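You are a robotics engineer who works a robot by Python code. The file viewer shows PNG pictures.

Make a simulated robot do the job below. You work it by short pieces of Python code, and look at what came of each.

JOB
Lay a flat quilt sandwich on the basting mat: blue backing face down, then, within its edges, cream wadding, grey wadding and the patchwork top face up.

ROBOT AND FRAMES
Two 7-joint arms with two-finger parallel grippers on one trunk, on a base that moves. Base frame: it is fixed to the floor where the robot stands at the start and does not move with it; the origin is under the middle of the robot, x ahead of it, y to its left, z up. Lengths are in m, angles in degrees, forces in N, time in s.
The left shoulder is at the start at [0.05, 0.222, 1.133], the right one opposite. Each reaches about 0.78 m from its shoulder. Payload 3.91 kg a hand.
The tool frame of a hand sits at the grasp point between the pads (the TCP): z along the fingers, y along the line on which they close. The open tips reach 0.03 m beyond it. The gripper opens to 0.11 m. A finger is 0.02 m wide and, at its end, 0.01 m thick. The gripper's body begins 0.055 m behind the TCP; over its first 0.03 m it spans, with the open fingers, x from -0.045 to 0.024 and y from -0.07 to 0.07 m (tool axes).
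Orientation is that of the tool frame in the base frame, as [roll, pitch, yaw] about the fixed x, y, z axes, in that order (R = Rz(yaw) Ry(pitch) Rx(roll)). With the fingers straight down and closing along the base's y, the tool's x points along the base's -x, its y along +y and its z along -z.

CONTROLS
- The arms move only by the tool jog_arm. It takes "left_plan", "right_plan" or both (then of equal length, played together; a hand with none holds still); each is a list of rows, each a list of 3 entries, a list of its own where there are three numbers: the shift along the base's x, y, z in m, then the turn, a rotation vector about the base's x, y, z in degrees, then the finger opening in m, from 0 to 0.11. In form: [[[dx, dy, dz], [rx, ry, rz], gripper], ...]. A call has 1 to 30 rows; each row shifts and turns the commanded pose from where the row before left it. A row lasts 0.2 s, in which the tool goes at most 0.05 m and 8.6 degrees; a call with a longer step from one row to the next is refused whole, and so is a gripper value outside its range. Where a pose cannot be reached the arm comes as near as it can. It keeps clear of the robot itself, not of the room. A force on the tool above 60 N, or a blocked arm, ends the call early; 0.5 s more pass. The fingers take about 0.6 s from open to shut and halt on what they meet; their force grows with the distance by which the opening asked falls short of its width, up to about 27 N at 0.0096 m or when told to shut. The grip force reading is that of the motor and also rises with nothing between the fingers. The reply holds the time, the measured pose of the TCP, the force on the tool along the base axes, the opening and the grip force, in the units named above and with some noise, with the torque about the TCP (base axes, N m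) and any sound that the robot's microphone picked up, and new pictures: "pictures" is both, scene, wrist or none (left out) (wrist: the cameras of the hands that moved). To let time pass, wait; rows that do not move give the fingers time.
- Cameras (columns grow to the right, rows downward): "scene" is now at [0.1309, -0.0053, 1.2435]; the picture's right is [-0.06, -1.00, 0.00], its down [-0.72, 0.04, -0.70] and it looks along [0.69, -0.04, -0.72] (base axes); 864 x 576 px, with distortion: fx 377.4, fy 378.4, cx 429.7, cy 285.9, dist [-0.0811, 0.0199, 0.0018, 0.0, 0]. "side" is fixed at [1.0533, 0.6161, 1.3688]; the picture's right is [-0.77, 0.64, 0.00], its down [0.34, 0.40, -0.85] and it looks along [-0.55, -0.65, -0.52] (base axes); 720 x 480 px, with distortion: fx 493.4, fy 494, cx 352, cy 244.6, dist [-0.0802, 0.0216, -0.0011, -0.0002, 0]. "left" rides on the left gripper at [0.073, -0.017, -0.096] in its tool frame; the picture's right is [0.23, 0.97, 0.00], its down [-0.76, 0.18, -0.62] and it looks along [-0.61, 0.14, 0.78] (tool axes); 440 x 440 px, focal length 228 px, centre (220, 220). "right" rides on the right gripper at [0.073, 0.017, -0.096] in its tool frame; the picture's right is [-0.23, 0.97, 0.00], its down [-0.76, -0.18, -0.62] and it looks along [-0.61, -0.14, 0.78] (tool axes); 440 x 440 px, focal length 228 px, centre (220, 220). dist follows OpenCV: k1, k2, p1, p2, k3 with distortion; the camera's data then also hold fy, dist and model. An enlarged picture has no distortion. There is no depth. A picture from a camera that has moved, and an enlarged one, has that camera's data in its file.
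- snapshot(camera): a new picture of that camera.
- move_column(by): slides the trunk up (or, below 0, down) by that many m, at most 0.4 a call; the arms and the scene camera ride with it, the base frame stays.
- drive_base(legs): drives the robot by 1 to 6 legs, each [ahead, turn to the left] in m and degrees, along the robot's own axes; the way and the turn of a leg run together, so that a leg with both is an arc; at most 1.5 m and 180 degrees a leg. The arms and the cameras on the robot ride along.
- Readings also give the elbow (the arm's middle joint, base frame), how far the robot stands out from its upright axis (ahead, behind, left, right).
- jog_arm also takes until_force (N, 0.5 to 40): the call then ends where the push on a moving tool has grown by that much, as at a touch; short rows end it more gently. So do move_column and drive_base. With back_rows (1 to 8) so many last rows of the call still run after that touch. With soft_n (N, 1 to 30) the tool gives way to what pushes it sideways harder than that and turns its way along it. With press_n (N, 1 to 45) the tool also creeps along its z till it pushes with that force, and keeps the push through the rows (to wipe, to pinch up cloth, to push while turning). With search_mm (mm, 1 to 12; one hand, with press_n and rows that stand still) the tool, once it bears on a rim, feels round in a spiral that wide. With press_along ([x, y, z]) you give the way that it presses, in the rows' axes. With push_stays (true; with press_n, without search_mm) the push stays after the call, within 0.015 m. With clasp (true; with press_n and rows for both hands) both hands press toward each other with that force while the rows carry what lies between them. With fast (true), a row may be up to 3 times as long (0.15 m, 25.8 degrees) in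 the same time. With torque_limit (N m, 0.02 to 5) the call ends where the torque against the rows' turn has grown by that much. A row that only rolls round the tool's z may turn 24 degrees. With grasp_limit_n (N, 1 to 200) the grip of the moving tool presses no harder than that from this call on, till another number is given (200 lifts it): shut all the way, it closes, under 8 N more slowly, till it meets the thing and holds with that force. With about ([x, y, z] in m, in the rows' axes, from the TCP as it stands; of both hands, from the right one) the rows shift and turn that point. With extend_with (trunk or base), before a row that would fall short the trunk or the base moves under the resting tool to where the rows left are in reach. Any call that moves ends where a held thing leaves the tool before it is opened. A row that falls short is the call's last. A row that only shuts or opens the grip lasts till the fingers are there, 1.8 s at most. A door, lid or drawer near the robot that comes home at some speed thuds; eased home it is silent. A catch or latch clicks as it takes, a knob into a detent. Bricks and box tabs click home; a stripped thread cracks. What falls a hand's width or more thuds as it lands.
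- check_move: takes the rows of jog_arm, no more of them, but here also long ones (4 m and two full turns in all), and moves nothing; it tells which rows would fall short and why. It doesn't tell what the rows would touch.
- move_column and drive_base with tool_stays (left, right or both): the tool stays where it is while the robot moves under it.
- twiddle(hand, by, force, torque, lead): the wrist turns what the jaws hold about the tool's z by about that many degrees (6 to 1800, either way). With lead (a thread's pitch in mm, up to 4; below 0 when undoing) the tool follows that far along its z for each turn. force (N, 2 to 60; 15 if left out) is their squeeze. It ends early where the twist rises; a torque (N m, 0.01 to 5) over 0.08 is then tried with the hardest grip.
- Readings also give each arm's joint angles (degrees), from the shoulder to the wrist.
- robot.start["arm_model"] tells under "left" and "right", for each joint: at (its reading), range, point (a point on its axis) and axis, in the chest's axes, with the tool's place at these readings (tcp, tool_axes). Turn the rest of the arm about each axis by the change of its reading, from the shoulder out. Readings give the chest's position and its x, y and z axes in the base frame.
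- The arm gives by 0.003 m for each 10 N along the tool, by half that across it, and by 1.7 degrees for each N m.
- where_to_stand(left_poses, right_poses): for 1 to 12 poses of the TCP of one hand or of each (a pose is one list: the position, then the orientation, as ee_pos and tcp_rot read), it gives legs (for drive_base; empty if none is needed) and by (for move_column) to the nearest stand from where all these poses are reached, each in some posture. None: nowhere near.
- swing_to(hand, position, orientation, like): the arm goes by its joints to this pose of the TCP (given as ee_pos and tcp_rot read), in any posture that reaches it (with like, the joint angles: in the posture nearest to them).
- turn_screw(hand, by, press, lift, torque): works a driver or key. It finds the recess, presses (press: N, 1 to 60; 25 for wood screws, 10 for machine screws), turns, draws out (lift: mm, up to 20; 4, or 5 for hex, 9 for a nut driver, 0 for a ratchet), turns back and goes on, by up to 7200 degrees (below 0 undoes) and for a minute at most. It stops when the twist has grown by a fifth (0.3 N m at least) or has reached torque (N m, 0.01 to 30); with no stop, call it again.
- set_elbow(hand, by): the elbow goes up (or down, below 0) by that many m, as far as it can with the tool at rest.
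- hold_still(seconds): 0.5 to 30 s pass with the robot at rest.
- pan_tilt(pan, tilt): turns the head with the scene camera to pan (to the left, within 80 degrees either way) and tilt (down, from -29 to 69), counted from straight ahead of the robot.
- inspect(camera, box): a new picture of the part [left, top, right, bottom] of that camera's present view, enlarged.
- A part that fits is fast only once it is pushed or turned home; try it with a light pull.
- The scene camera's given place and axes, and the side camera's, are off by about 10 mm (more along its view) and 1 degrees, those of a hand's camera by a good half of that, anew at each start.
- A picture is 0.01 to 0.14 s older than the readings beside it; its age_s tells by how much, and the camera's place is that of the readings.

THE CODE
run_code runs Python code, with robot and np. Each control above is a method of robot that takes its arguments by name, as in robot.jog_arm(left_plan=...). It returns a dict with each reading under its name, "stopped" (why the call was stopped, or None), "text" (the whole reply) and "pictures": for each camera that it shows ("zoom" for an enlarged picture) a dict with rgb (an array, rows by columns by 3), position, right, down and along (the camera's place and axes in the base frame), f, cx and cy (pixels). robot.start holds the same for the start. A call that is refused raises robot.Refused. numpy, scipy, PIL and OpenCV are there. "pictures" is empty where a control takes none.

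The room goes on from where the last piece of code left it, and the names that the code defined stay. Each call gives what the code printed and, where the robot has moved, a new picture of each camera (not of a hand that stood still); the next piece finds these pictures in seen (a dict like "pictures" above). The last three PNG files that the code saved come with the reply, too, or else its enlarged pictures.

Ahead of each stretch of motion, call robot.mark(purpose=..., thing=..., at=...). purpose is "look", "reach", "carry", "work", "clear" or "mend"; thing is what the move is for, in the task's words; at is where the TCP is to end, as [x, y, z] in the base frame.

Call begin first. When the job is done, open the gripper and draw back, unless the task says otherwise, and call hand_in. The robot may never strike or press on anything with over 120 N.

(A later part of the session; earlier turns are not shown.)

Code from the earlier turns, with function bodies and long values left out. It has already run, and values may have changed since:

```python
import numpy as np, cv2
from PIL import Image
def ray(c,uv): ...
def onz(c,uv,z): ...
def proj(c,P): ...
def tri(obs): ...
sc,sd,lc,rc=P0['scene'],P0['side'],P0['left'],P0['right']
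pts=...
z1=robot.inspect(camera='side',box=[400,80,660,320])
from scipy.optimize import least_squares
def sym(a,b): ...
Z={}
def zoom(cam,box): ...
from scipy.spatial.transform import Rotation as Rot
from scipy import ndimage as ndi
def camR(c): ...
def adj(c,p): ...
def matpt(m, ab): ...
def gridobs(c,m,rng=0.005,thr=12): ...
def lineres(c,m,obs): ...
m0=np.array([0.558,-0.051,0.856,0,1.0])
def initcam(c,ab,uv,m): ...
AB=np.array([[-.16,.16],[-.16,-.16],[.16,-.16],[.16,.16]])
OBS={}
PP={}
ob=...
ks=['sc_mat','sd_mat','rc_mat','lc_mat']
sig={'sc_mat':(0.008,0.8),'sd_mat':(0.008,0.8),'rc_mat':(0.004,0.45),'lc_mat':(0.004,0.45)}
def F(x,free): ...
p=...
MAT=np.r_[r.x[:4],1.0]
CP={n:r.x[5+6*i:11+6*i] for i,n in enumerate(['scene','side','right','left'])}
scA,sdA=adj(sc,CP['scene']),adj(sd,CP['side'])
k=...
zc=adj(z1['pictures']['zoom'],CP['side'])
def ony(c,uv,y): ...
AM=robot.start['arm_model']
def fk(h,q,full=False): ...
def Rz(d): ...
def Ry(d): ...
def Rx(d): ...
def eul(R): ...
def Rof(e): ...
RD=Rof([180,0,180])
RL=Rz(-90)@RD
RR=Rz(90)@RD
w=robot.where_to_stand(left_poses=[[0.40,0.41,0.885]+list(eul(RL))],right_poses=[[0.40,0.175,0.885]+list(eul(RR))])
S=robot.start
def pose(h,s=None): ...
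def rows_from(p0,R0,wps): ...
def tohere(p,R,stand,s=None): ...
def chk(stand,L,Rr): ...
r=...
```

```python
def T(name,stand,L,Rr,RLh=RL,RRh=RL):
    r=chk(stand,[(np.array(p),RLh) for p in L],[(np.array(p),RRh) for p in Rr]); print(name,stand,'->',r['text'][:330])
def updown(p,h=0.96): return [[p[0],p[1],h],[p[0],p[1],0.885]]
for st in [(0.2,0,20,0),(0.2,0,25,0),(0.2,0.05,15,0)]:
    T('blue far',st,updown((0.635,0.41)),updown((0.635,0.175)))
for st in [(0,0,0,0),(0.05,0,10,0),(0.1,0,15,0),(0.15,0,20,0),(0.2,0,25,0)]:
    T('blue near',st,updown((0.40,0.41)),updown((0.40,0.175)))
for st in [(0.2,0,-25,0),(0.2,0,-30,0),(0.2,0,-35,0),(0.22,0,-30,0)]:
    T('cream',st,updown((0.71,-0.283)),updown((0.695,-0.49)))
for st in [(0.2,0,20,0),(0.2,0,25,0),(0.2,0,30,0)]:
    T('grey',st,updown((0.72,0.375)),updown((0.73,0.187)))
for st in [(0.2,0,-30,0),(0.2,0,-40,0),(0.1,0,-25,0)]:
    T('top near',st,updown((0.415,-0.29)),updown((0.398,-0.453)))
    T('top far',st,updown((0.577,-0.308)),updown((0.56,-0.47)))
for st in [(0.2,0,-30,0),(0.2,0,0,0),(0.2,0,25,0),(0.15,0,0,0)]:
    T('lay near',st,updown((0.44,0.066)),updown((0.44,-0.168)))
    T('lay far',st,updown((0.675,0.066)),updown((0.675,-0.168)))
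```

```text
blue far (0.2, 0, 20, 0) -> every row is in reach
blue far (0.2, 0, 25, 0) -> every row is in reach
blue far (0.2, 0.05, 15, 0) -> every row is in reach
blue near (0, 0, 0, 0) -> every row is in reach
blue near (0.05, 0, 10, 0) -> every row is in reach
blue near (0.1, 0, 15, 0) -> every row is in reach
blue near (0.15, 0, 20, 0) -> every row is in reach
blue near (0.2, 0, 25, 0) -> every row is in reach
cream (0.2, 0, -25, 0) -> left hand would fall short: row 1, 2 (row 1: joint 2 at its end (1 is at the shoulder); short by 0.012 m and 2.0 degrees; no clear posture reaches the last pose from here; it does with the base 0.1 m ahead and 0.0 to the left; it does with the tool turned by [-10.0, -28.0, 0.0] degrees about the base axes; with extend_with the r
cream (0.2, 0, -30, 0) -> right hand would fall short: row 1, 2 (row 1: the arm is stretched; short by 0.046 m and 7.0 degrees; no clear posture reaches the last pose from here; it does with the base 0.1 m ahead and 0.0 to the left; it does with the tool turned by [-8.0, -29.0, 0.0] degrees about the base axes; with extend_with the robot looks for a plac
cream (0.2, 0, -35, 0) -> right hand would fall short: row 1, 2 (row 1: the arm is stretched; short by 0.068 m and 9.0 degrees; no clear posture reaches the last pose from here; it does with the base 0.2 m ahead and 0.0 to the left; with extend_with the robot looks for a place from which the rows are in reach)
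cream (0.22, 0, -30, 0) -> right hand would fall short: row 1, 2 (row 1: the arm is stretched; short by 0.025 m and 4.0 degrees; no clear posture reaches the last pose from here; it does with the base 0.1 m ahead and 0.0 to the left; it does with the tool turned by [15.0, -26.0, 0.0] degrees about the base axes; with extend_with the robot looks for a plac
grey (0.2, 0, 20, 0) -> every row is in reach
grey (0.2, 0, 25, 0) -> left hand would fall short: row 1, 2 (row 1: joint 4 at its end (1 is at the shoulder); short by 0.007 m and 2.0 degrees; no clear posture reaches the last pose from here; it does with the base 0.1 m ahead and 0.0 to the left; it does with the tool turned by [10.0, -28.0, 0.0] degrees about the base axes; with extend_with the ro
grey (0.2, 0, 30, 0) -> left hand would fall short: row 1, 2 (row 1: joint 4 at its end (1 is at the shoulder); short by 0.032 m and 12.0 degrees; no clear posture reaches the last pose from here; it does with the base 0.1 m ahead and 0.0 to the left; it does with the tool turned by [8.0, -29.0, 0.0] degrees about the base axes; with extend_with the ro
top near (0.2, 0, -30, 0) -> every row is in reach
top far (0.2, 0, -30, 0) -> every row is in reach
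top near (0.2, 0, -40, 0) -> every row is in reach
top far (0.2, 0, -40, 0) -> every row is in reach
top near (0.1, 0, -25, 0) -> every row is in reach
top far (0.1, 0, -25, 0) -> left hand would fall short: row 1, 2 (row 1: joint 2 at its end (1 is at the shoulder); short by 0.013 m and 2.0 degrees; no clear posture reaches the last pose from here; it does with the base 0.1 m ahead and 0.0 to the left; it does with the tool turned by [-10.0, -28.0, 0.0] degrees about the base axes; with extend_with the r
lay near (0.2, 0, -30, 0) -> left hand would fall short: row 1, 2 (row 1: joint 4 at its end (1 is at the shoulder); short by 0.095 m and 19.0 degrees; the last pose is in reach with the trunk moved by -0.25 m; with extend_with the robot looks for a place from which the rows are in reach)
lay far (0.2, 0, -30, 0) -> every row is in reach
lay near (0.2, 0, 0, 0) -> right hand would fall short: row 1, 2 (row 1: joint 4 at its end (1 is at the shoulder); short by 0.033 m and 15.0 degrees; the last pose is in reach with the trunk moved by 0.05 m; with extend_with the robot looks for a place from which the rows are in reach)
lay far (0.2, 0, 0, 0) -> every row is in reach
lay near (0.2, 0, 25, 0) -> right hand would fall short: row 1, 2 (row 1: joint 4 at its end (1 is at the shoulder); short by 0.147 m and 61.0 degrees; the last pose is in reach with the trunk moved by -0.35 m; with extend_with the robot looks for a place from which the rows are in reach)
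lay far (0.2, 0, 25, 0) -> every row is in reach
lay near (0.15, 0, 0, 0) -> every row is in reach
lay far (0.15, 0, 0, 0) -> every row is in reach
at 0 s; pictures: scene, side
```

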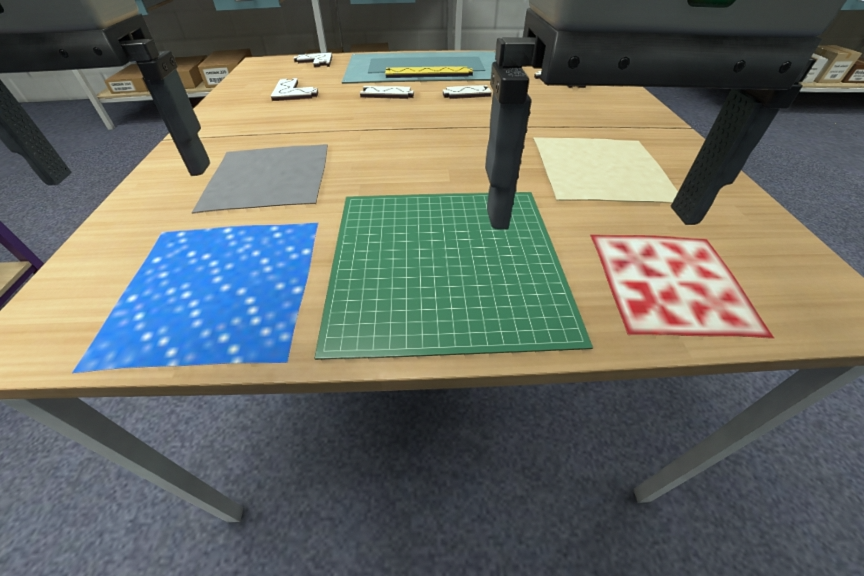

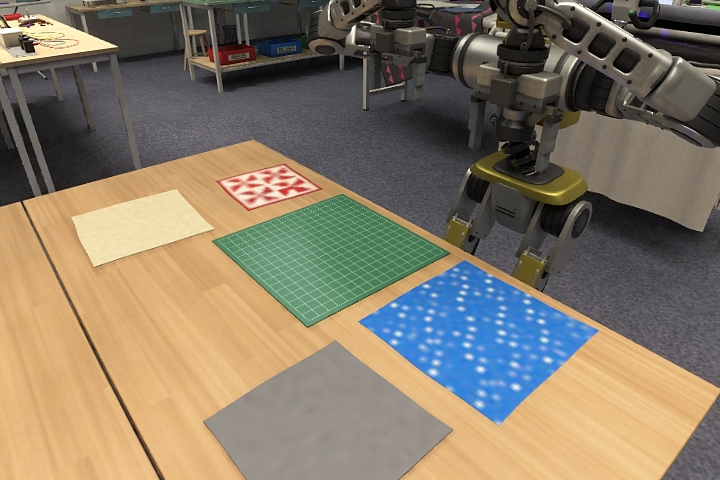

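```python
def tp(tip,tilt=0,yaw=0):
    R=Rz(yaw)@Ry(-tilt)@RL; return np.array(tip,float)-0.03*R[:,2],R
def TT(name,stand,seq):
    L=[tp((x,yl,z),t) for x,yl,yr,z,t in seq]; Rr=[tp((x,yr,z),t) for x,yl,yr,z,t in seq]
    r=chk(stand,L,Rr); print(name,stand,'->',r['text'][:420])
seq=[(0.41,0.405,0.173,0.93,0),(0.41,0.405,0.173,0.855,0),(0.46,0.405,0.173,0.98,5),(0.50,0.405,0.173,1.10,20),(0.46,0.24,0.008,1.10,20),(0.41,0.065,-0.167,1.10,20),(0.42,0.065,-0.167,1.06,15),(0.52,0.065,-0.167,0.97,0),(0.60,0.065,-0.167,0.90,0),(0.64,0.065,-0.167,0.865,-10)]
for st in [(0.10,0,0,0),(0.10,0,0,0.05),(0.10,0,0,0.1),(0.12,0,0,0.1),(0.10,0.01,10,0),(0.10,0.01,10,0.05),(0.10,0.01,10,0.1),(0.13,0.015,10,0.1),(0.12,0.01,5,0.1),(0.14,0.02,15,0.1)]:
    TT('blue',st,seq)
```

```text
blue (0.1, 0, 0, 0) -> every row is in reach
blue (0.1, 0, 0, 0.05) -> every row is in reach
blue (0.1, 0, 0, 0.1) -> right hand would fall short: row 6 (row 6: joint 4 at its end (1 is at the shoulder); short by 0.021 m and 0.0 degrees; another posture of the arm reaches the last pose; with extend_with the robot looks for a place from which the rows are in reach)
blue (0.12, 0, 0, 0.1) -> right hand would fall short: row 6, 7 (row 6: joint 4 at its end (1 is at the shoulder); short by 0.047 m and 0.0 degrees; another posture of the arm reaches the last pose; with extend_with the robot looks for a place from which the rows are in reach)
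blue (0.1, 0.01, 10, 0) -> left hand would fall short: row 10 (row 10: joint 2 at its end (1 is at the shoulder); short by 0.009 m and 2.0 degrees; no clear posture reaches the last pose from here; it does with the base 0.1 m ahead and 0.0 to the left; it does with the tool turned by [-5.0, -30.0, 0.0] degrees about the base axes; with extend_with the robot looks for a place from which the rows are in reach)
blue (0.1, 0.01, 10, 0.05) -> left hand would fall short: row 10 (row 10: the arm is stretched; short by 0.015 m and 3.0 degrees; no clear posture reaches the last pose from here; it does with the base 0.1 m ahead and 0.0 to the left; it does with the tool turned by [-5.0, -30.0, 0.0] degrees about the base axes; with extend_with the robot looks for a place from which the rows are in reach)
right hand would fall short: row 6, 7 (row 6: joint 4 at
blue (0.1, 0.01, 10, 0.1) -> left hand would fall short: row 10 (row 10: joint 2 at its end (1 is at the shoulder); short by 0.02 m and 3.0 degrees; no clear posture reaches the last pose from here; it does with the base 0.1 m ahead and 0.0 to the left; it does with the tool turned by [-5.0, -30.0, 0.0] degrees about the base axes; with extend_with the robot looks for a place from which the rows are in reach)
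right hand would fall short: row 6, 
blue (0.13, 0.015, 10, 0.1) -> left hand would fall short: row 8 (row 8: the arm would meet the other arm; short by 0.129 m and 14.0 degrees; another posture of the arm reaches the last pose; with extend_with the robot looks for a place from which the rows are in reach)
right hand would fall short: row 6, 7, 8 (row 6: joint 4 at its end (1 is at the shoulder); short by 0.116 m and 0.0 degrees; another posture of the arm reaches the last pose; with
blue (0.12, 0.01, 5, 0.1) -> right hand would fall short: row 6, 7 (row 6: joint 4 at its end (1 is at the shoulder); short by 0.081 m and 0.0 degrees; another posture of the arm reaches the last pose; with extend_with the robot looks for a place from which the rows are in reach)
blue (0.14, 0.02, 15, 0.1) -> left hand would fall short: row 7, 8, 10 (row 7: the arm would meet the other arm; short by 0.008 m and 1.0 degrees; the last pose is in reach with the trunk moved by -0.1 m; with extend_with the robot looks for a place from which the rows are in reach)
right hand would fall short: row 6, 7, 8 (row 6: joint 4 at its end (1 is at the shoulder); short by 0.149 m and 0.0 degrees; another posture of the arm reaches the l
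at 0 s; pictures: scene, side
```

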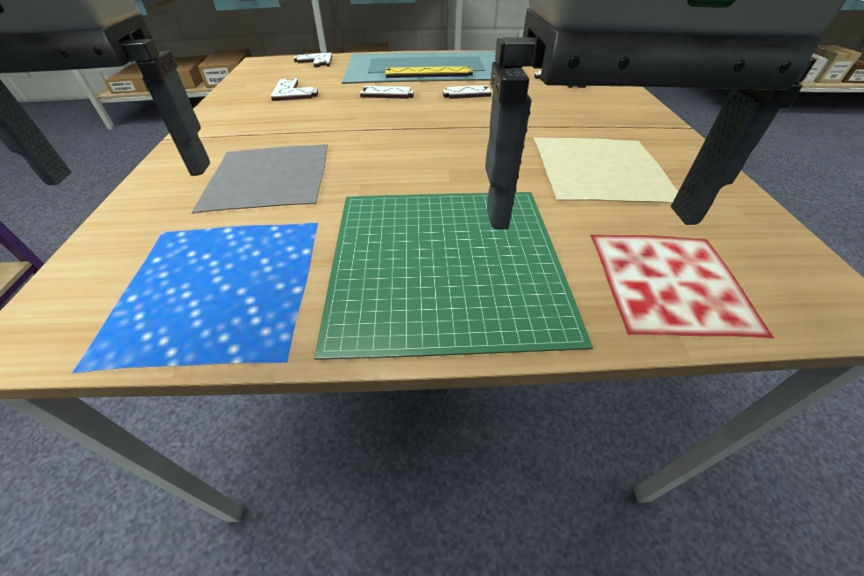

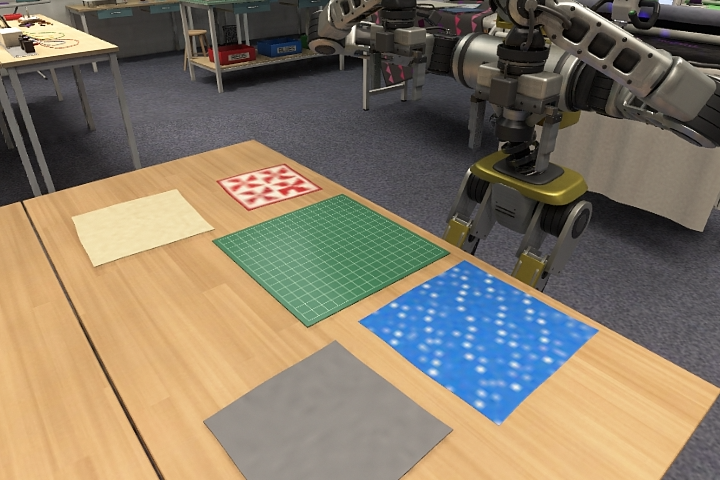

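```python
def ortho(c,z,x0=0.33,x1=0.97,y0=-0.57,y1=0.47,res=0.001):
    xs=np.arange(x1,x0,-res);ys=np.arange(y1,y0,-res)
    X,Y=np.meshgrid(xs,ys,indexing='ij');P=np.stack([X.ravel(),Y.ravel(),np.full(X.size,z)],1)
    uv=proj(c,P).reshape(*X.shape,2).astype(np.float32)
    uv[((P-c['position'])@c['along']).reshape(X.shape)<0.01]=-10
    return cv2.remap(np.ascontiguousarray(c['rgb']),uv[...,0],uv[...,1],cv2.INTER_CUBIC)
def boxfor(c,P,pad=10):
    uv=proj(c,np.array(P));H,W=c['rgb'].shape[:2]
    return [int(max(0,uv[:,0].min()-pad)),int(max(0,uv[:,1].min()-pad)),int(min(W,uv[:,0].max()+pad)),int(min(H,uv[:,1].max()+pad))]
def outline(c,corners,z,rng=0.008,n=15):
    """corners in order; refine each edge by the strongest colour step; returns edge points"""
    img=ndi.gaussian_filter(c['rgb'].astype(float),(0.7,0.7,0));C=np.array(corners)[:,:2];E=[]
    t=np.linspace(-rng,rng,81)
    for i in range(4):
        a,b=C[i],C[(i+1)%4];d=(b-a)/np.linalg.norm(b-a);nn=np.array([d[1],-d[0]]);e=[]
        for s in np.linspace(0.05,0.95,n):
            q=a+(b-a)*s+t[:,None]*nn;uv=proj(c,np.c_[q,np.full(len(t),z)])
            if uv.min()<1 or uv[:,0].max()>img.shape[1]-2 or uv[:,1].max()>img.shape[0]-2: e.append([np.nan,np.nan]);continue
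            pr=np.stack([ndi.map_coordinates(img[...,k],[uv[:,1],uv[:,0]],order=1) for k in range(3)],1)
            g=np.linalg.norm(ndi.gaussian_filter1d(pr,2,axis=0,order=1),axis=1);e.append(q[g.argmax()])
        E.append(np.array(e))
    return E
def corners_of(E,k=5):
    out=[]
    for i in range(4):
        A=E[i-1][-k:];B=E[i][:k];A=A[~np.isnan(A[:,0])];B=B[~np.isnan(B[:,0])]
        if len(A)<2 or len(B)<2: out.append([np.nan]*2);continue
        def ln(P): m=P.mean(0);return m,np.linalg.svd(P-m)[2][0]
        (a,da),(b,db)=ln(A),ln(B);s=np.linalg.solve(np.c_[da,-db],b-a);out.append(a+s[0]*da)
    return np.array(out)
# order: near-left, near-right, far-right, far-left
CL={'blue':[[.3794,.4234],[.384,.1548],[.6531,.1572],[.649,.4267]],
'cream':[[.6949,-.2633],[.675,-.508],[.9183,-.5297],[.9359,-.2845]],
'grey':[[.7011,.3929],[.7116,.1673],[.9343,.1781],[.924,.403]],
'top':[[.3997,-.2732],[.3793,-.4683],[.575,-.4871],[.5947,-.2936]]}
ZT={'blue':0.857,'cream':0.859,'grey':0.859,'top':0.857}
for n,c4 in CL.items():
    for cam,c in (('scene',scA),('side',sdA)):
        zz=adj(zoom(cam,boxfor(c,[p+[0.857] for p in c4])),CP[cam]);Z[n+cam]=zz
        E=outline(zz,c4,ZT[n]);K=corners_of(E);print(n,cam,K.round(4).tolist(),np.linalg.norm(K-np.roll(K,-1,0),axis=1))
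Image.fromarray(np.concatenate([ortho(scA,0.857),ortho(sdA,0.857)],0)).save('o.png')
```

```text
blue scene [[0.3788, 0.4234], [0.3818, 0.154], [0.6527, 0.1563], [0.6493, 0.4256]] [0.2694 0.271  0.2693 0.2705]
blue side [[0.3795, 0.4246], [0.3832, 0.155], [0.6548, 0.1574], [0.6513, 0.4267]] [0.2696 0.2716 0.2694 0.2718]
cream scene [[0.6933, -0.2638], [0.6746, -0.5094], [0.9192, -0.5265], [0.9382, -0.2833]] [0.2463 0.2453 0.2439 0.2457]
cream side [[0.6945, -0.2632], [0.6754, -0.5065], [0.9196, -0.5254], [0.9384, -0.2826]] [0.244  0.245  0.2435 0.2446]
grey scene [[0.6995, 0.3918], [0.7095, 0.1688], [0.9332, 0.178], [0.9235, 0.4012]] [0.2233 0.2239 0.2234 0.2242]
grey side [[0.7009, 0.3926], [0.7104, 0.1694], [0.9352, 0.1788], [nan, nan]] [0.2234 0.225     nan    nan]
top scene [[0.3971, -0.2712], [0.3776, -0.4692], [0.5757, -0.4892], [0.5951, -0.2911]] [0.199  0.1991 0.199  0.199 ]
top side [[0.3992, -0.2695], [0.3795, -0.4678], [0.5775, -0.4879], [0.5967, -0.2891]] [0.1993 0.199  0.1997 0.1985]
at 0 s; pictures: o.png
```

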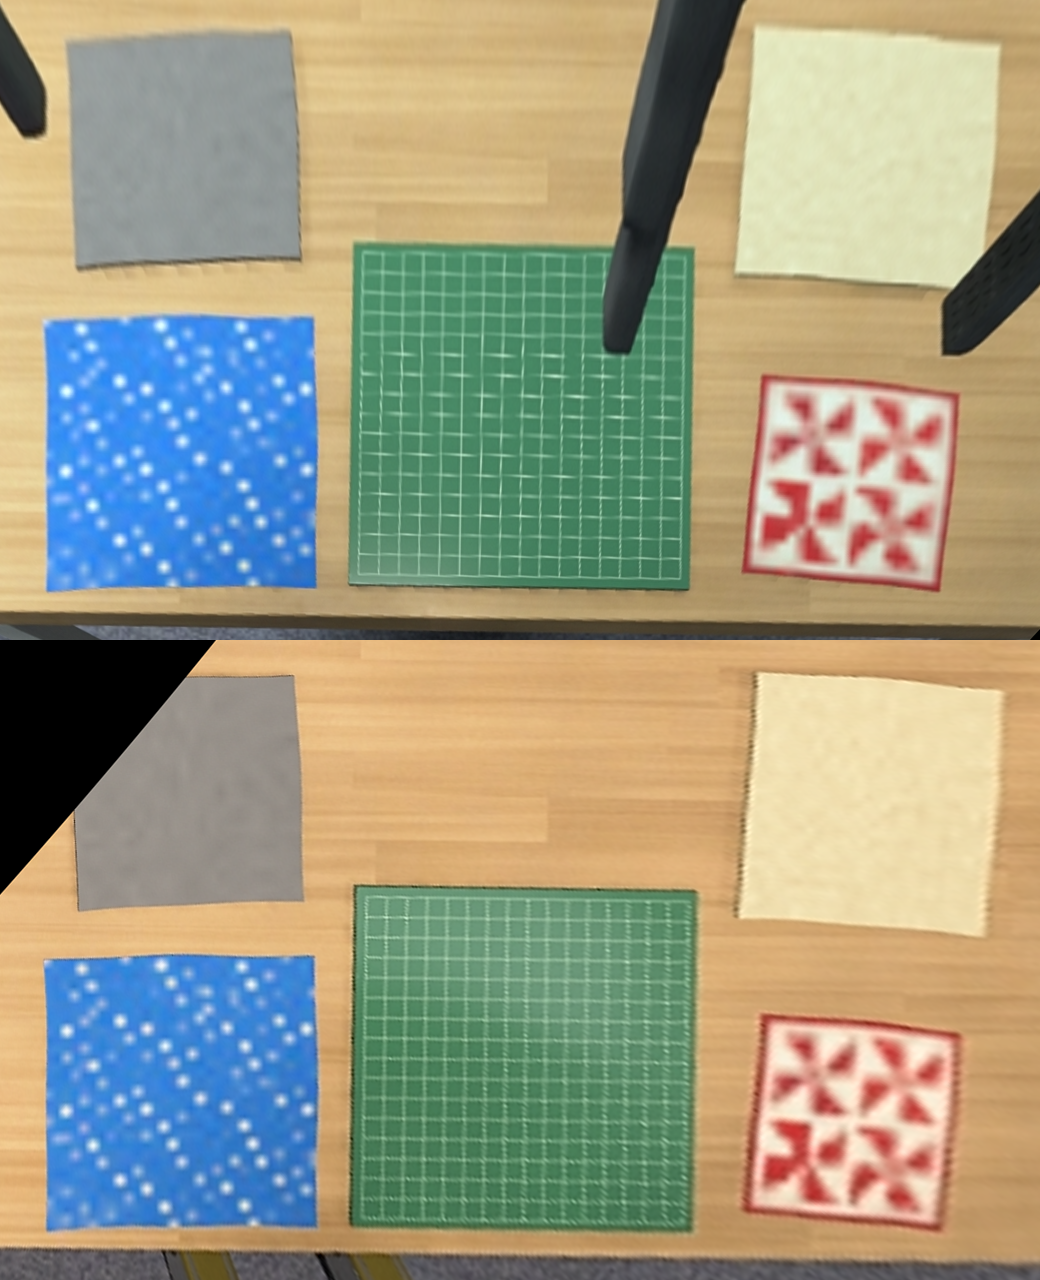

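```python
from scipy.interpolate import PchipInterpolator
from scipy.spatial.transform import Slerp
def show(r):
    for h in ('left','right'):
        print(h,'pos',r[h+'_ee_pos'],'rot',r[h+'_tcp_rot'],'F',r[h+'_contact_force'],'M',r[h+'_moment'],'gap',r[h+'_finger_gap'],'grip',r[h+'_finger_force'],'q',r[h+'_joint angles'])
    print('stopped',r['stopped'],'base',r['robot x, y, heading'],'chest',r['chest position'],'t',r['clock'])
def plan(W,step=0.035,rstep=7.0,ease=True,n=None,s=None):
    """W: {hand:[(pos,R,gap),...]} equal lengths; smooth path from the present pose"""
    s=s or S; full={}
    for h,w in W.items():
        p,R=pose(h,s); full[h]=[(p,R,GAP[h])]+list(w)
    m=len(next(iter(full.values()))); d=np.zeros(m-1)
    for h,w in full.items():
        for i in range(m-1):
            d[i]=max(d[i],np.linalg.norm(np.array(w[i+1][0])-w[i][0])/step,np.degrees(Rot.from_matrix(w[i+1][1]@w[i][1].T).magnitude())/rstep,1e-3)
    t=np.r_[0,np.cumsum(d)]; N=n or max(1,int(np.ceil(t[-1]*(1.12 if ease else 1)))+(2 if ease else 0))
    while True:
        if ease and N>3:
            v=np.minimum(1,np.minimum(np.arange(N)+0.8,N-np.arange(N)-0.3)/2.2)
        else: v=np.ones(N)
        u=np.cumsum(v)/v.sum()*t[-1]; u[-1]=t[-1]; out={}; ok=True
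        for h,w in full.items():
            P=PchipInterpolator(t,np.array([x[0] for x in w]))(u)
            rv=np.array([Rot.from_matrix(x[1]@w[-1][1].T).as_rotvec() for x in w])
            Q=[Rot.from_rotvec(v_).as_matrix()@w[-1][1] for v_ in PchipInterpolator(t,rv)(u)]
            g=np.interp(u,t,[x[2] for x in w])
            rows=rows_from(w[0][0],w[0][1],list(zip(P,Q,g))); out[h+'_plan']=rows
            ok&=all(np.linalg.norm(r[0])<0.0495 and np.linalg.norm(r[1])<8.5 for r in rows)
        if ok: return out
        N+=1
GAP={'left':0.11,'right':0.11}
def jog(pl,check=True,quiet=False,**kw):
    global S
    if check:
        c=robot.check_move(**pl)
        if 'every row' not in c['text']: print('NOT RUN:',c['text']); return None
    r=robot.jog_arm(**pl,**kw); S=r
    for h in ('left','right'):
        if h+'_plan' in pl: GAP[h]=pl[h+'_plan'][-1][2]
    if not quiet: show(r)
    return r
robot.mark(purpose='reach',thing='blue backing',at=[0.408,0.405,0.905])
S=robot.drive_base(legs=[[0.10,0]]); show(S); print(S['text'][:200])
def fitcam(c,p0=None,m=None):
    m=MAT if m is None else m
    p=np.zeros(6) if p0 is None else p0.copy()
    for it in range(3):
        ob=gridobs(adj(c,p),m,rng=0.007 if it==0 else 0.005)
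        pi=p.copy()
        r=least_squares(lambda q: np.r_[lineres(adj(c,q),m,ob),(q-pi)[:3]/0.05,(q-pi)[3:]/0.1],p,loss='soft_l1',f_scale=0.3); p=r.x
    return p,len(ob),np.std(r.fun)
c=S['pictures']['scene']; zz=zoom('scene',boxfor(adj(c,CP['scene']),matpt(MAT,AB*17/16)))
p,n,sdv=fitcam(zz,CP['scene']);print(p[:3],np.degrees(p[3:]),n,sdv,'was',CP['scene'][:3],np.degrees(CP['scene'][3:]))
```

```text
left pos [0.5171, 0.2252, 1.1182] rot [-180.0, 0.0, -179.8] F [0.4, 0.1, 0.6] M [0.0, -0.01, 0.02] gap 0.1102 grip 0.0 q [101.4, 47.7, -71.2, 99.8, 103.3, -115.2, 56.5]
right pos [0.4189, -0.1176, 1.1297] rot [179.8, -0.1, -180.0] F [-0.7, 0.0, -0.1] M [-0.02, -0.01, 0.01] gap 0.1098 grip 0.1 q [100.6, 34.0, -62.4, 115.8, -65.4, 115.2, -90.3]
stopped None base [0.0982, 0.0003, -0.0] chest [0.0996, 0.0002, 1.1327] t 1.4
clock: 1.4
left_ee_pos: [0.5171, 0.2252, 1.1182]
left_tcp_rot: [-180.0, 0.0, -179.8]
left_contact_force: [0.4, 0.1, 0.6]
left_moment: [0.0, -0.01, 0.02]
left_finger_gap: 0.1102
left_finger_force: 0.0

[0.0046 0.0002 0.0022] [0.2772 1.1762 0.1507] 543 0.1755295721759604 was [0.0051 0.0002 0.002 ] [0.2849 1.2334 0.1497]
at 1 s; pictures: scene, right, left, side, 074_zoom.png
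```

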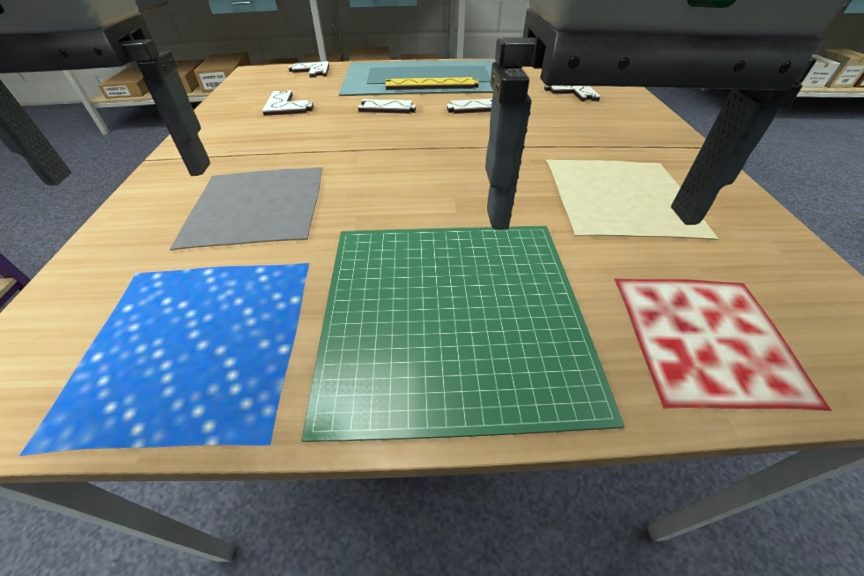

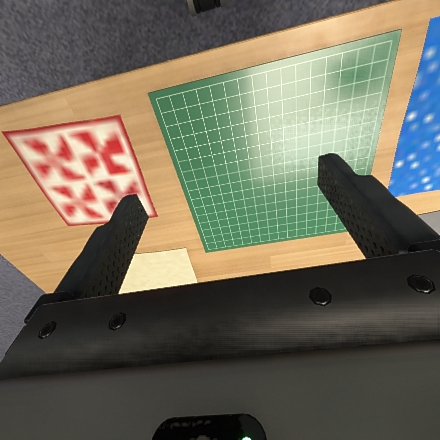

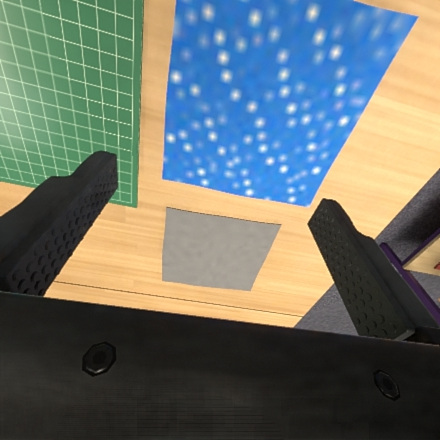

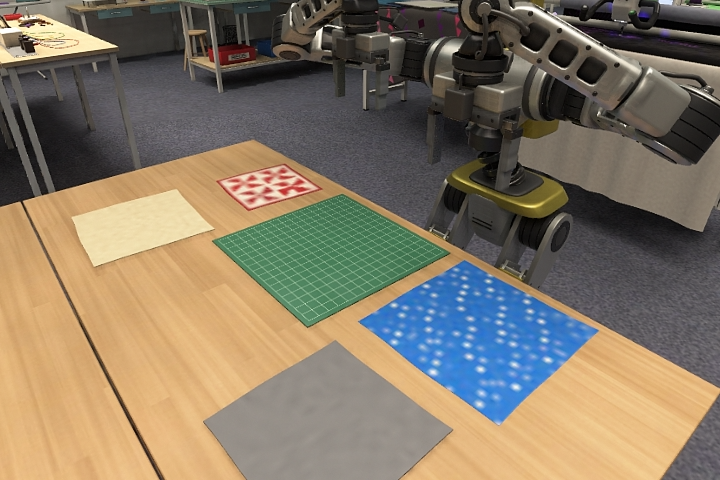

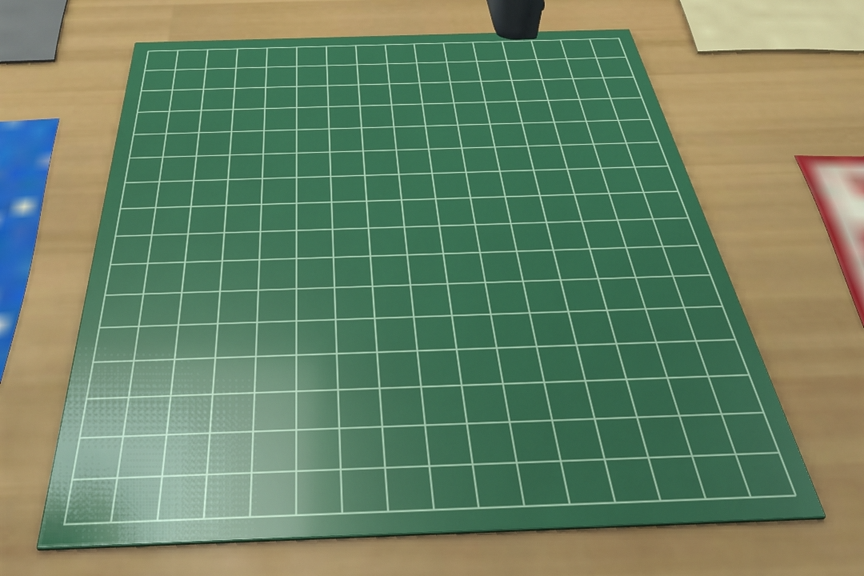

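```python
def grip_pts(c4,inset=0.018,depth=0.028):
    c4=np.array(c4);nl,nr=c4[0],c4[1];e=(nl-nr)/np.linalg.norm(nl-nr);f=np.array([e[1],-e[0]])
    return nl-e*inset+f*depth,nr+e*inset+f*depth,np.degrees(np.arctan2(f[1],f[0]))
CL['blue']=[[0.379,0.424],[0.3825,0.1545],[0.6535,0.157],[0.650,0.426]]
a,b,yw=grip_pts(CL['blue']);print(a,b,yw)
W={'left':[(*tp([*a,0.93],0,yw),0.04),(*tp([*a,0.875],0,yw),0.04)],'right':[(*tp([b[0]+0.005,b[1]-0.02,0.93],0,yw),0.04),(*tp([*b,0.875],0,yw),0.04)]}
pl=plan(W,step=0.04,rstep=7.5);print(len(pl['left_plan']))
r=jog(pl)
```

```text
[0.4072 0.4064] [0.4103 0.1729] 0.7440592028887103
23
left pos [0.4093, 0.4075, 0.9034] rot [-180.0, 0.2, 90.7] F [0.5, -0.6, 0.2] M [-0.02, 0.01, 0.02] gap 0.0399 grip 0.1 q [87.2, 94.4, -95.8, 121.6, 85.7, -82.6, -62.0]
right pos [0.4122, 0.176, 0.9047] rot [-179.8, 0.2, 91.0] F [0.9, 0.3, 0.3] M [0.02, -0.01, -0.01] gap 0.0396 grip 0.0 q [101.0, -20.5, -107.4, 78.6, -74.8, 71.9, 4.2]
stopped None base [0.0987, 0.0003, -0.0] chest [0.0999, 0.0003, 1.1356] t 6.5
at 6 s; pictures: scene, right, left, side
```

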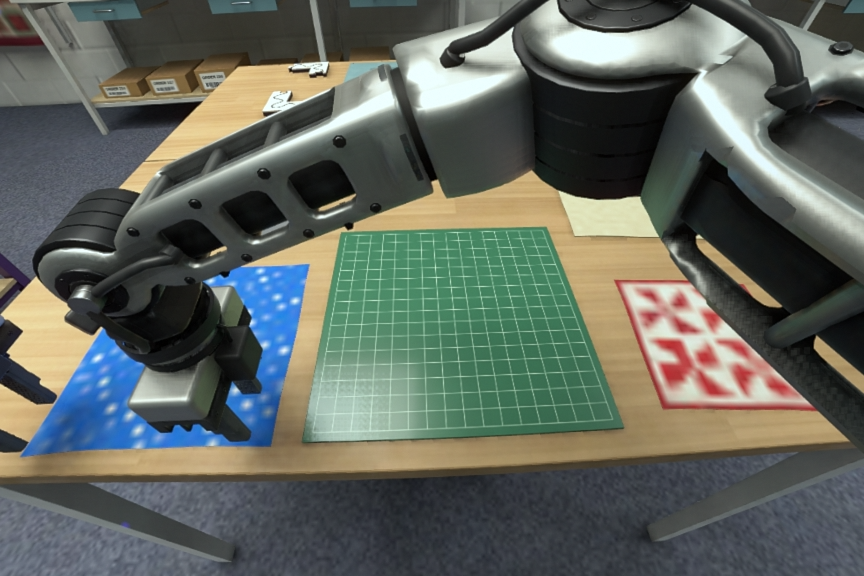

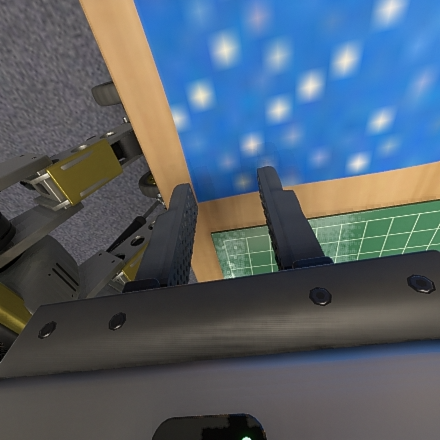

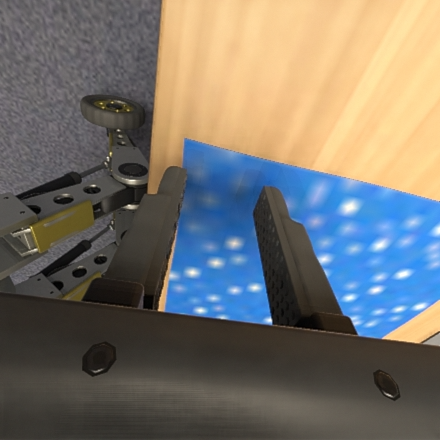

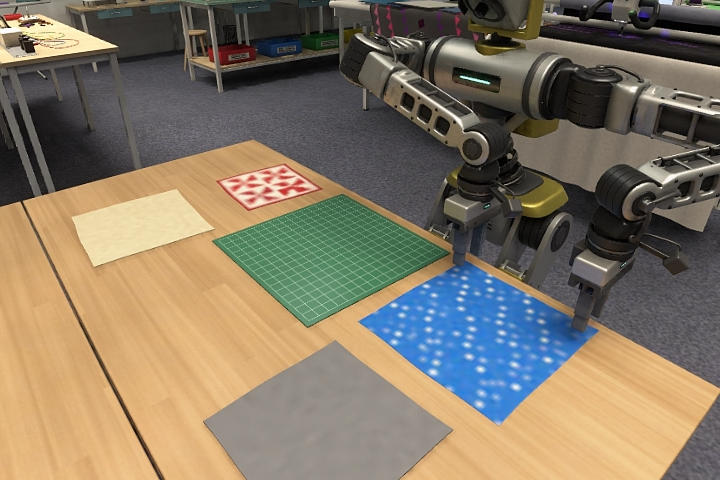

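```python
HP={h:np.r_[RD.T@CP[h][:3],RD.T@CP[h][3:]] for h in ('left','right')}
def hcam(h,c,s=None):
    p,R=pose(h,s); return adj(c,np.r_[R@HP[h][:3],R@HP[h][3:]])
def tipbox(h,s=None,z=None,g=None):
    s=s or S;p,R=pose(h,s);g=s[h+'_finger_gap'] if g is None else g;out=[]
    for sg in (-1,1):
        q=np.array([[x,sg*y,0.03] for x,y in ((-.01,g/2),(.01,g/2),(.01,g/2+.01),(-.01,g/2+.01))])@R.T+p
        if z is not None:q[:,2]=z
        out.append(q)
    return out
def draw(c,polys,cols,scale=2):
    im=cv2.resize(c['rgb'],None,fx=scale,fy=scale,interpolation=cv2.INTER_CUBIC)
    for P,col in zip(polys,cols):
        cv2.polylines(im,[np.int32((proj(c,P)+0.5)*scale*16)],True,col,1,cv2.LINE_AA,4)
    return im
ims=[]
for h in ('left','right'):
    zz=zoom(h,[130,110,330,310]); 
    for c in (zz,hcam(h,zz)):
        ims.append(draw(c,tipbox(h)+tipbox(h,z=0.856)+[np.c_[np.array(CL['blue']),np.full(4,0.857)]],[(255,0,0)]*2+[(255,255,0)]*2+[(0,255,0)],scale=1.3))
Image.fromarray(np.concatenate([np.concatenate(ims[:2],1),np.concatenate(ims[2:],1)],0)).save('o.png')
```

```text
at 6 s; pictures: o.png
```

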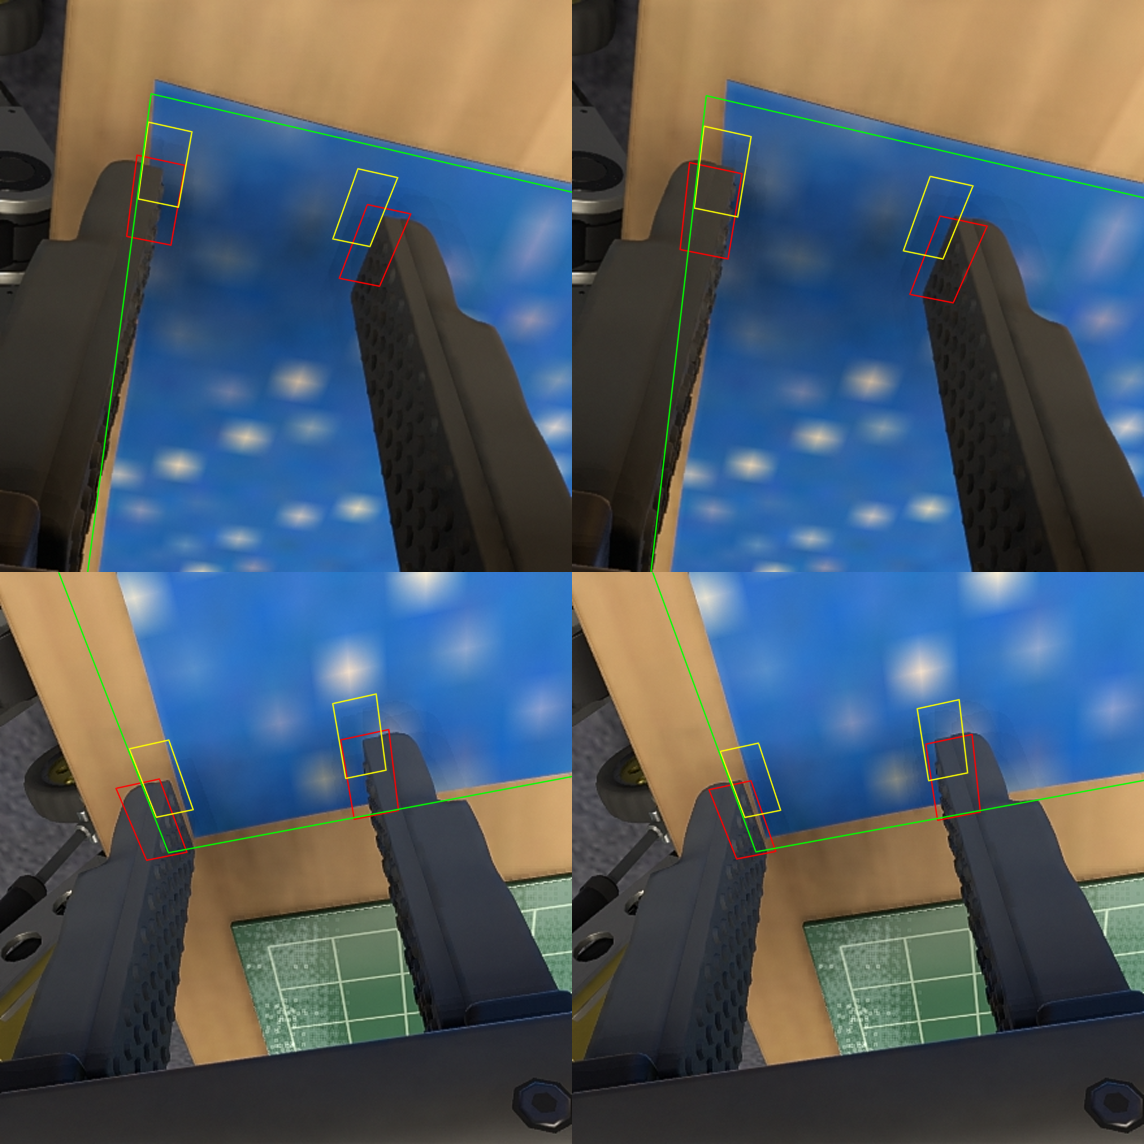

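```python
HOV={h:(zoom(h,[0,0,440,440]),pose(h)) for h in ('left','right')}
HOV['side']=zoom('side',[420,200,640,360]); HOV['scene']=zoom('scene',[180,340,300,460])
robot.mark(purpose='reach',thing='blue backing',at=[0.412,0.407,0.886])
rows=[[[0.003,0,-0.006],[0,0,0],0.04],[[0,0,-0.003],[0,0,0],0.04]]+[[[0,0,0],[0,0,0],0.04]]*5
r=jog({'left_plan':rows,'right_plan':rows},check=False,press_n=7)
print(r['text'])
```

```text
left pos [0.4112, 0.4064, 0.8818] rot [179.8, -0.1, 90.8] F [-0.5, 0.3, 7.5] M [0.06, 0.02, 0.03] gap 0.0399 grip 0.0 q [84.4, 93.0, -97.9, 120.2, 83.3, -78.1, -61.5]
right pos [0.4146, 0.1747, 0.8817] rot [179.9, 0.0, 91.0] F [0.5, 0.1, 7.3] M [0.01, -0.06, 0.0] gap 0.0396 grip 0.1 q [98.2, -21.2, -110.0, 77.2, -76.7, 69.8, 3.9]
stopped None base [0.0987, 0.0003, -0.0] chest [0.099, 0.0001, 1.1351] t 8.1
clock: 8.1
left_ee_pos: [0.4112, 0.4064, 0.8818]
left_tcp_rot: [179.8, -0.1, 90.8]
left_contact_force: [-0.5, 0.3, 7.5]
left_mean force: [-0.27, 0.21, 1.24]
left_moment: [0.06, 0.02, 0.03]
left_finger_gap: 0.0399
left_finger_force: 0.0
left_joint angles: [84.4, 93.0, -97.9, 120.2, 83.3, -78.1, -61.5]
left_elbow: [0.1536, 0.5233, 1.1335]
right_ee_pos: [0.4146, 0.1747, 0.8817]
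right_tcp_rot: [179.9, 0.0, 91.0]
right_contact_force: [0.5, 0.1, 7.3]
right_mean force: [-0.08, -0.06, 1.14]
right_moment: [0.01, -0.06, 0.0]
right_finger_gap: 0.0396
right_finger_force: 0.1
right_joint angles: [98.2, -21.2, -110.0, 77.2, -76.7, 69.8, 3.9]
right_elbow: [0.4205, -0.0954, 1.169]
left joints allow a turn about the tool's z of: [110.0, -230.0]
right joints allow a turn about the tool's z of: [170.0, -170.0]
trunk travel left (down, up): [-0.375, 0.107]
robot x, y, heading: [0.0987, 0.0003, -0.0]
stands out: [0.381, 0.293, 0.58, 0.293]
chest position: [0.099, 0.0001, 1.1351]
chest axes: [[1.0, 0.0023, 0.0008], [-0.0023, 1.0, 0.0007], [-0.0008, -0.0007, 1.0]]
head pan, tilt: [-3.3, 45.9]
at 8 s; pictures: scene, right, left, side, 082_zoom.png, 083_zoom.png, 084_zoom.png
```

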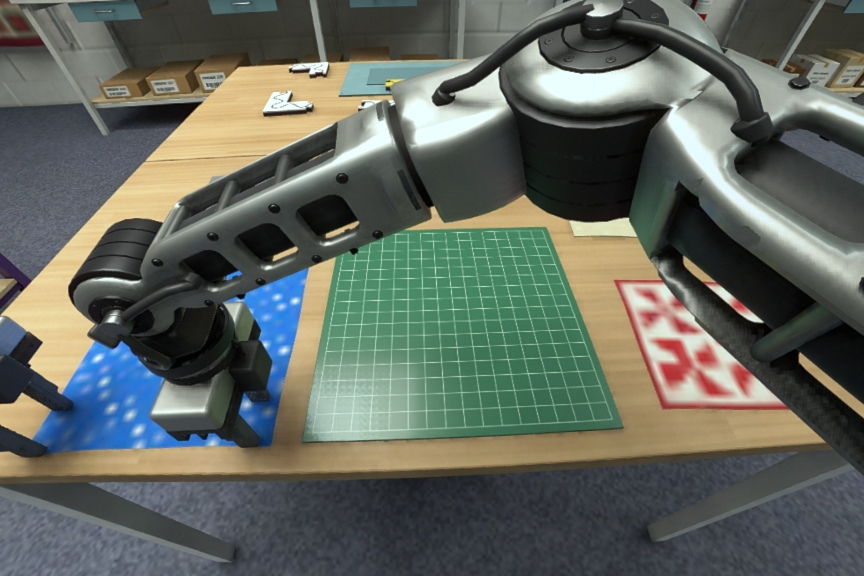

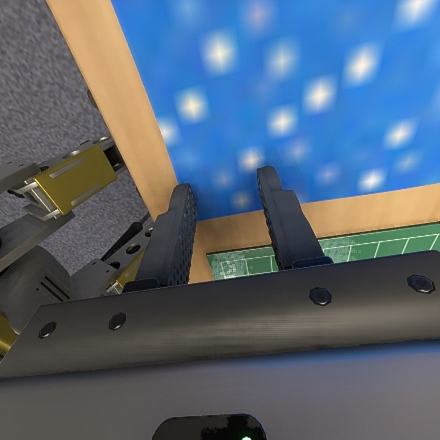

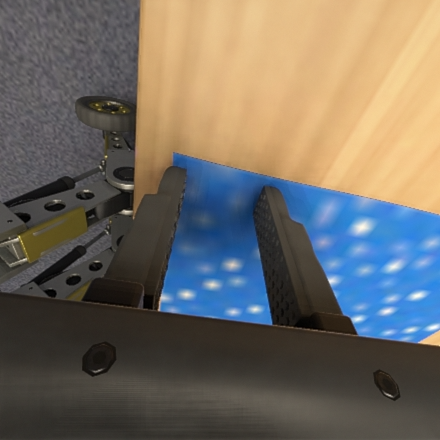

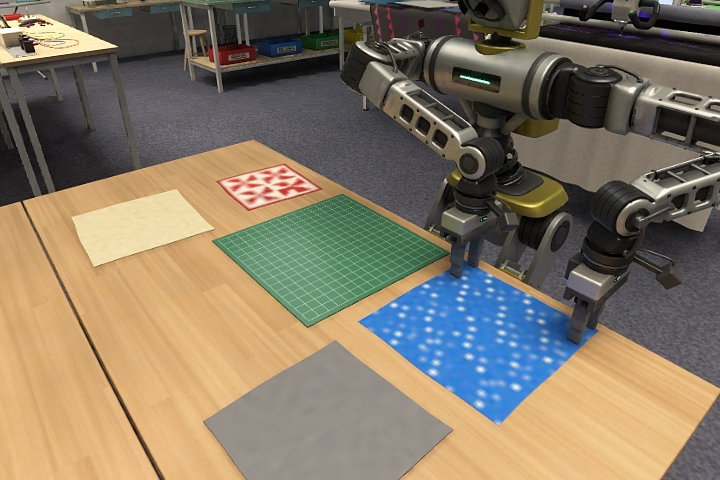

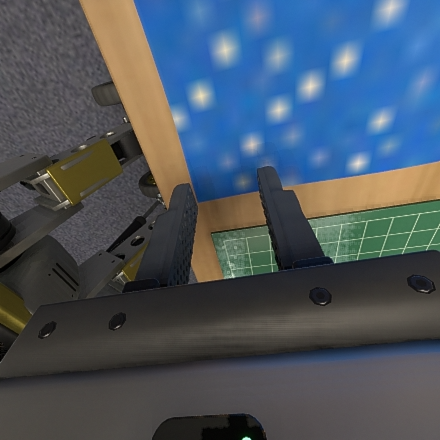

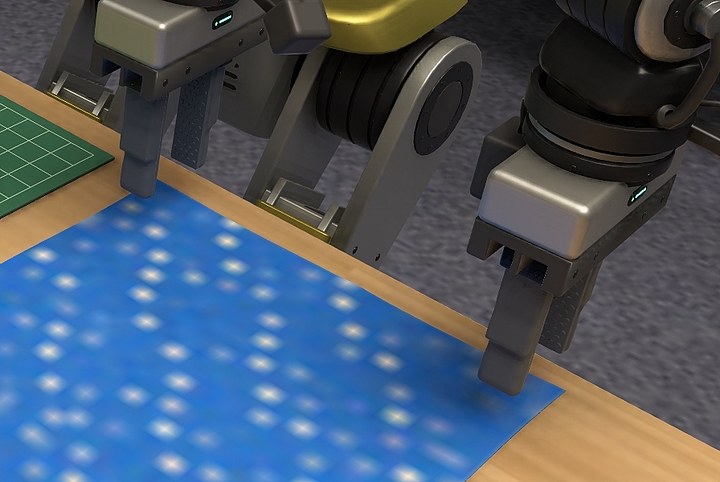

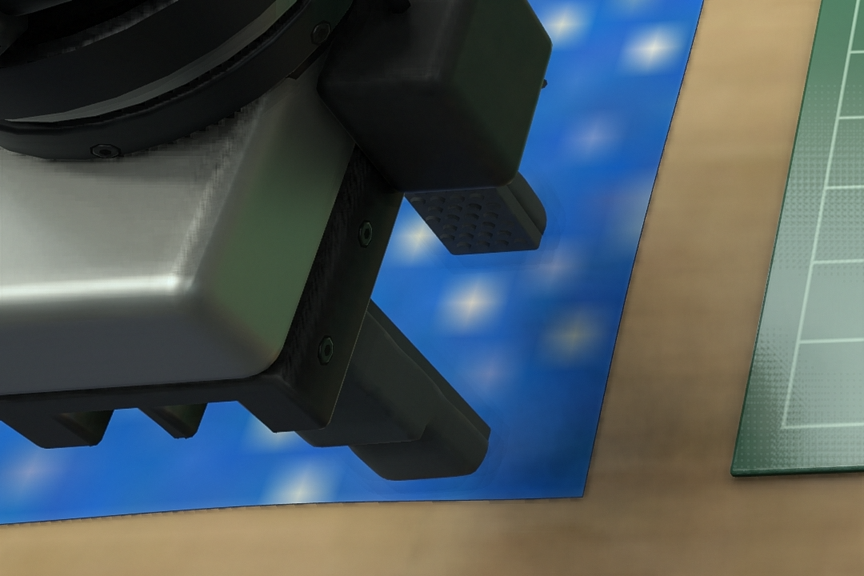

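```python
TCH={h:(zoom(h,[130,110,330,310]),pose(h)) for h in ('left','right')}
TCH['side']=zoom('side',[420,200,640,360]); TCH['scene']=zoom('scene',[0,340,300,470])
robot.mark(purpose='reach',thing='blue backing',at=[0.411,0.406,0.882])
rows=[[[0,0,0],[0,0,0],g] for g in (0.03,0.02,0.01,0.0,0.0)]
r=jog({'left_plan':rows,'right_plan':rows},check=False,press_n=6)
a=zoom('left',[130,110,330,310]);b=zoom('right',[130,110,330,310]);c=zoom('side',[420,220,640,370]);d=zoom('scene',[170,360,310,470])
def save(ims,name='o.png',axis=1):
    ims=[i['rgb'] if isinstance(i,dict) else i for i in ims]
    if axis==1: H=max(i.shape[0] for i in ims); ims=[cv2.resize(i,(int(i.shape[1]*H/i.shape[0]),H)) for i in ims]
    else: Wd=max(i.shape[1] for i in ims); ims=[cv2.resize(i,(Wd,int(i.shape[0]*Wd/i.shape[1]))) for i in ims]
    Image.fromarray(np.concatenate(ims,axis)).save(name)
save([TCH['left'][0],a,TCH['right'][0],b],'a.png');save([c,d],'b.png')
```

```text
left pos [0.4116, 0.406, 0.8818] rot [-179.9, -0.1, 90.6] F [-1.8, 0.9, 7.6] M [0.01, 0.02, 0.0] gap 0.0026 grip 4.9 q [84.0, 92.8, -97.4, 120.1, 83.4, -78.4, -61.5]
right pos [0.4141, 0.175, 0.8817] rot [179.9, 0.1, 90.8] F [0.4, -0.1, 5.1] M [-0.04, 0.01, 0.01] gap 0.0023 grip 6.2 q [98.2, -21.2, -109.9, 77.3, -76.7, 69.8, 4.1]
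stopped None base [0.0987, 0.0003, -0.0] chest [0.0992, 0.0002, 1.1348] t 14.7
at 15 s; pictures: scene, right, left, side, a.png, b.png
```

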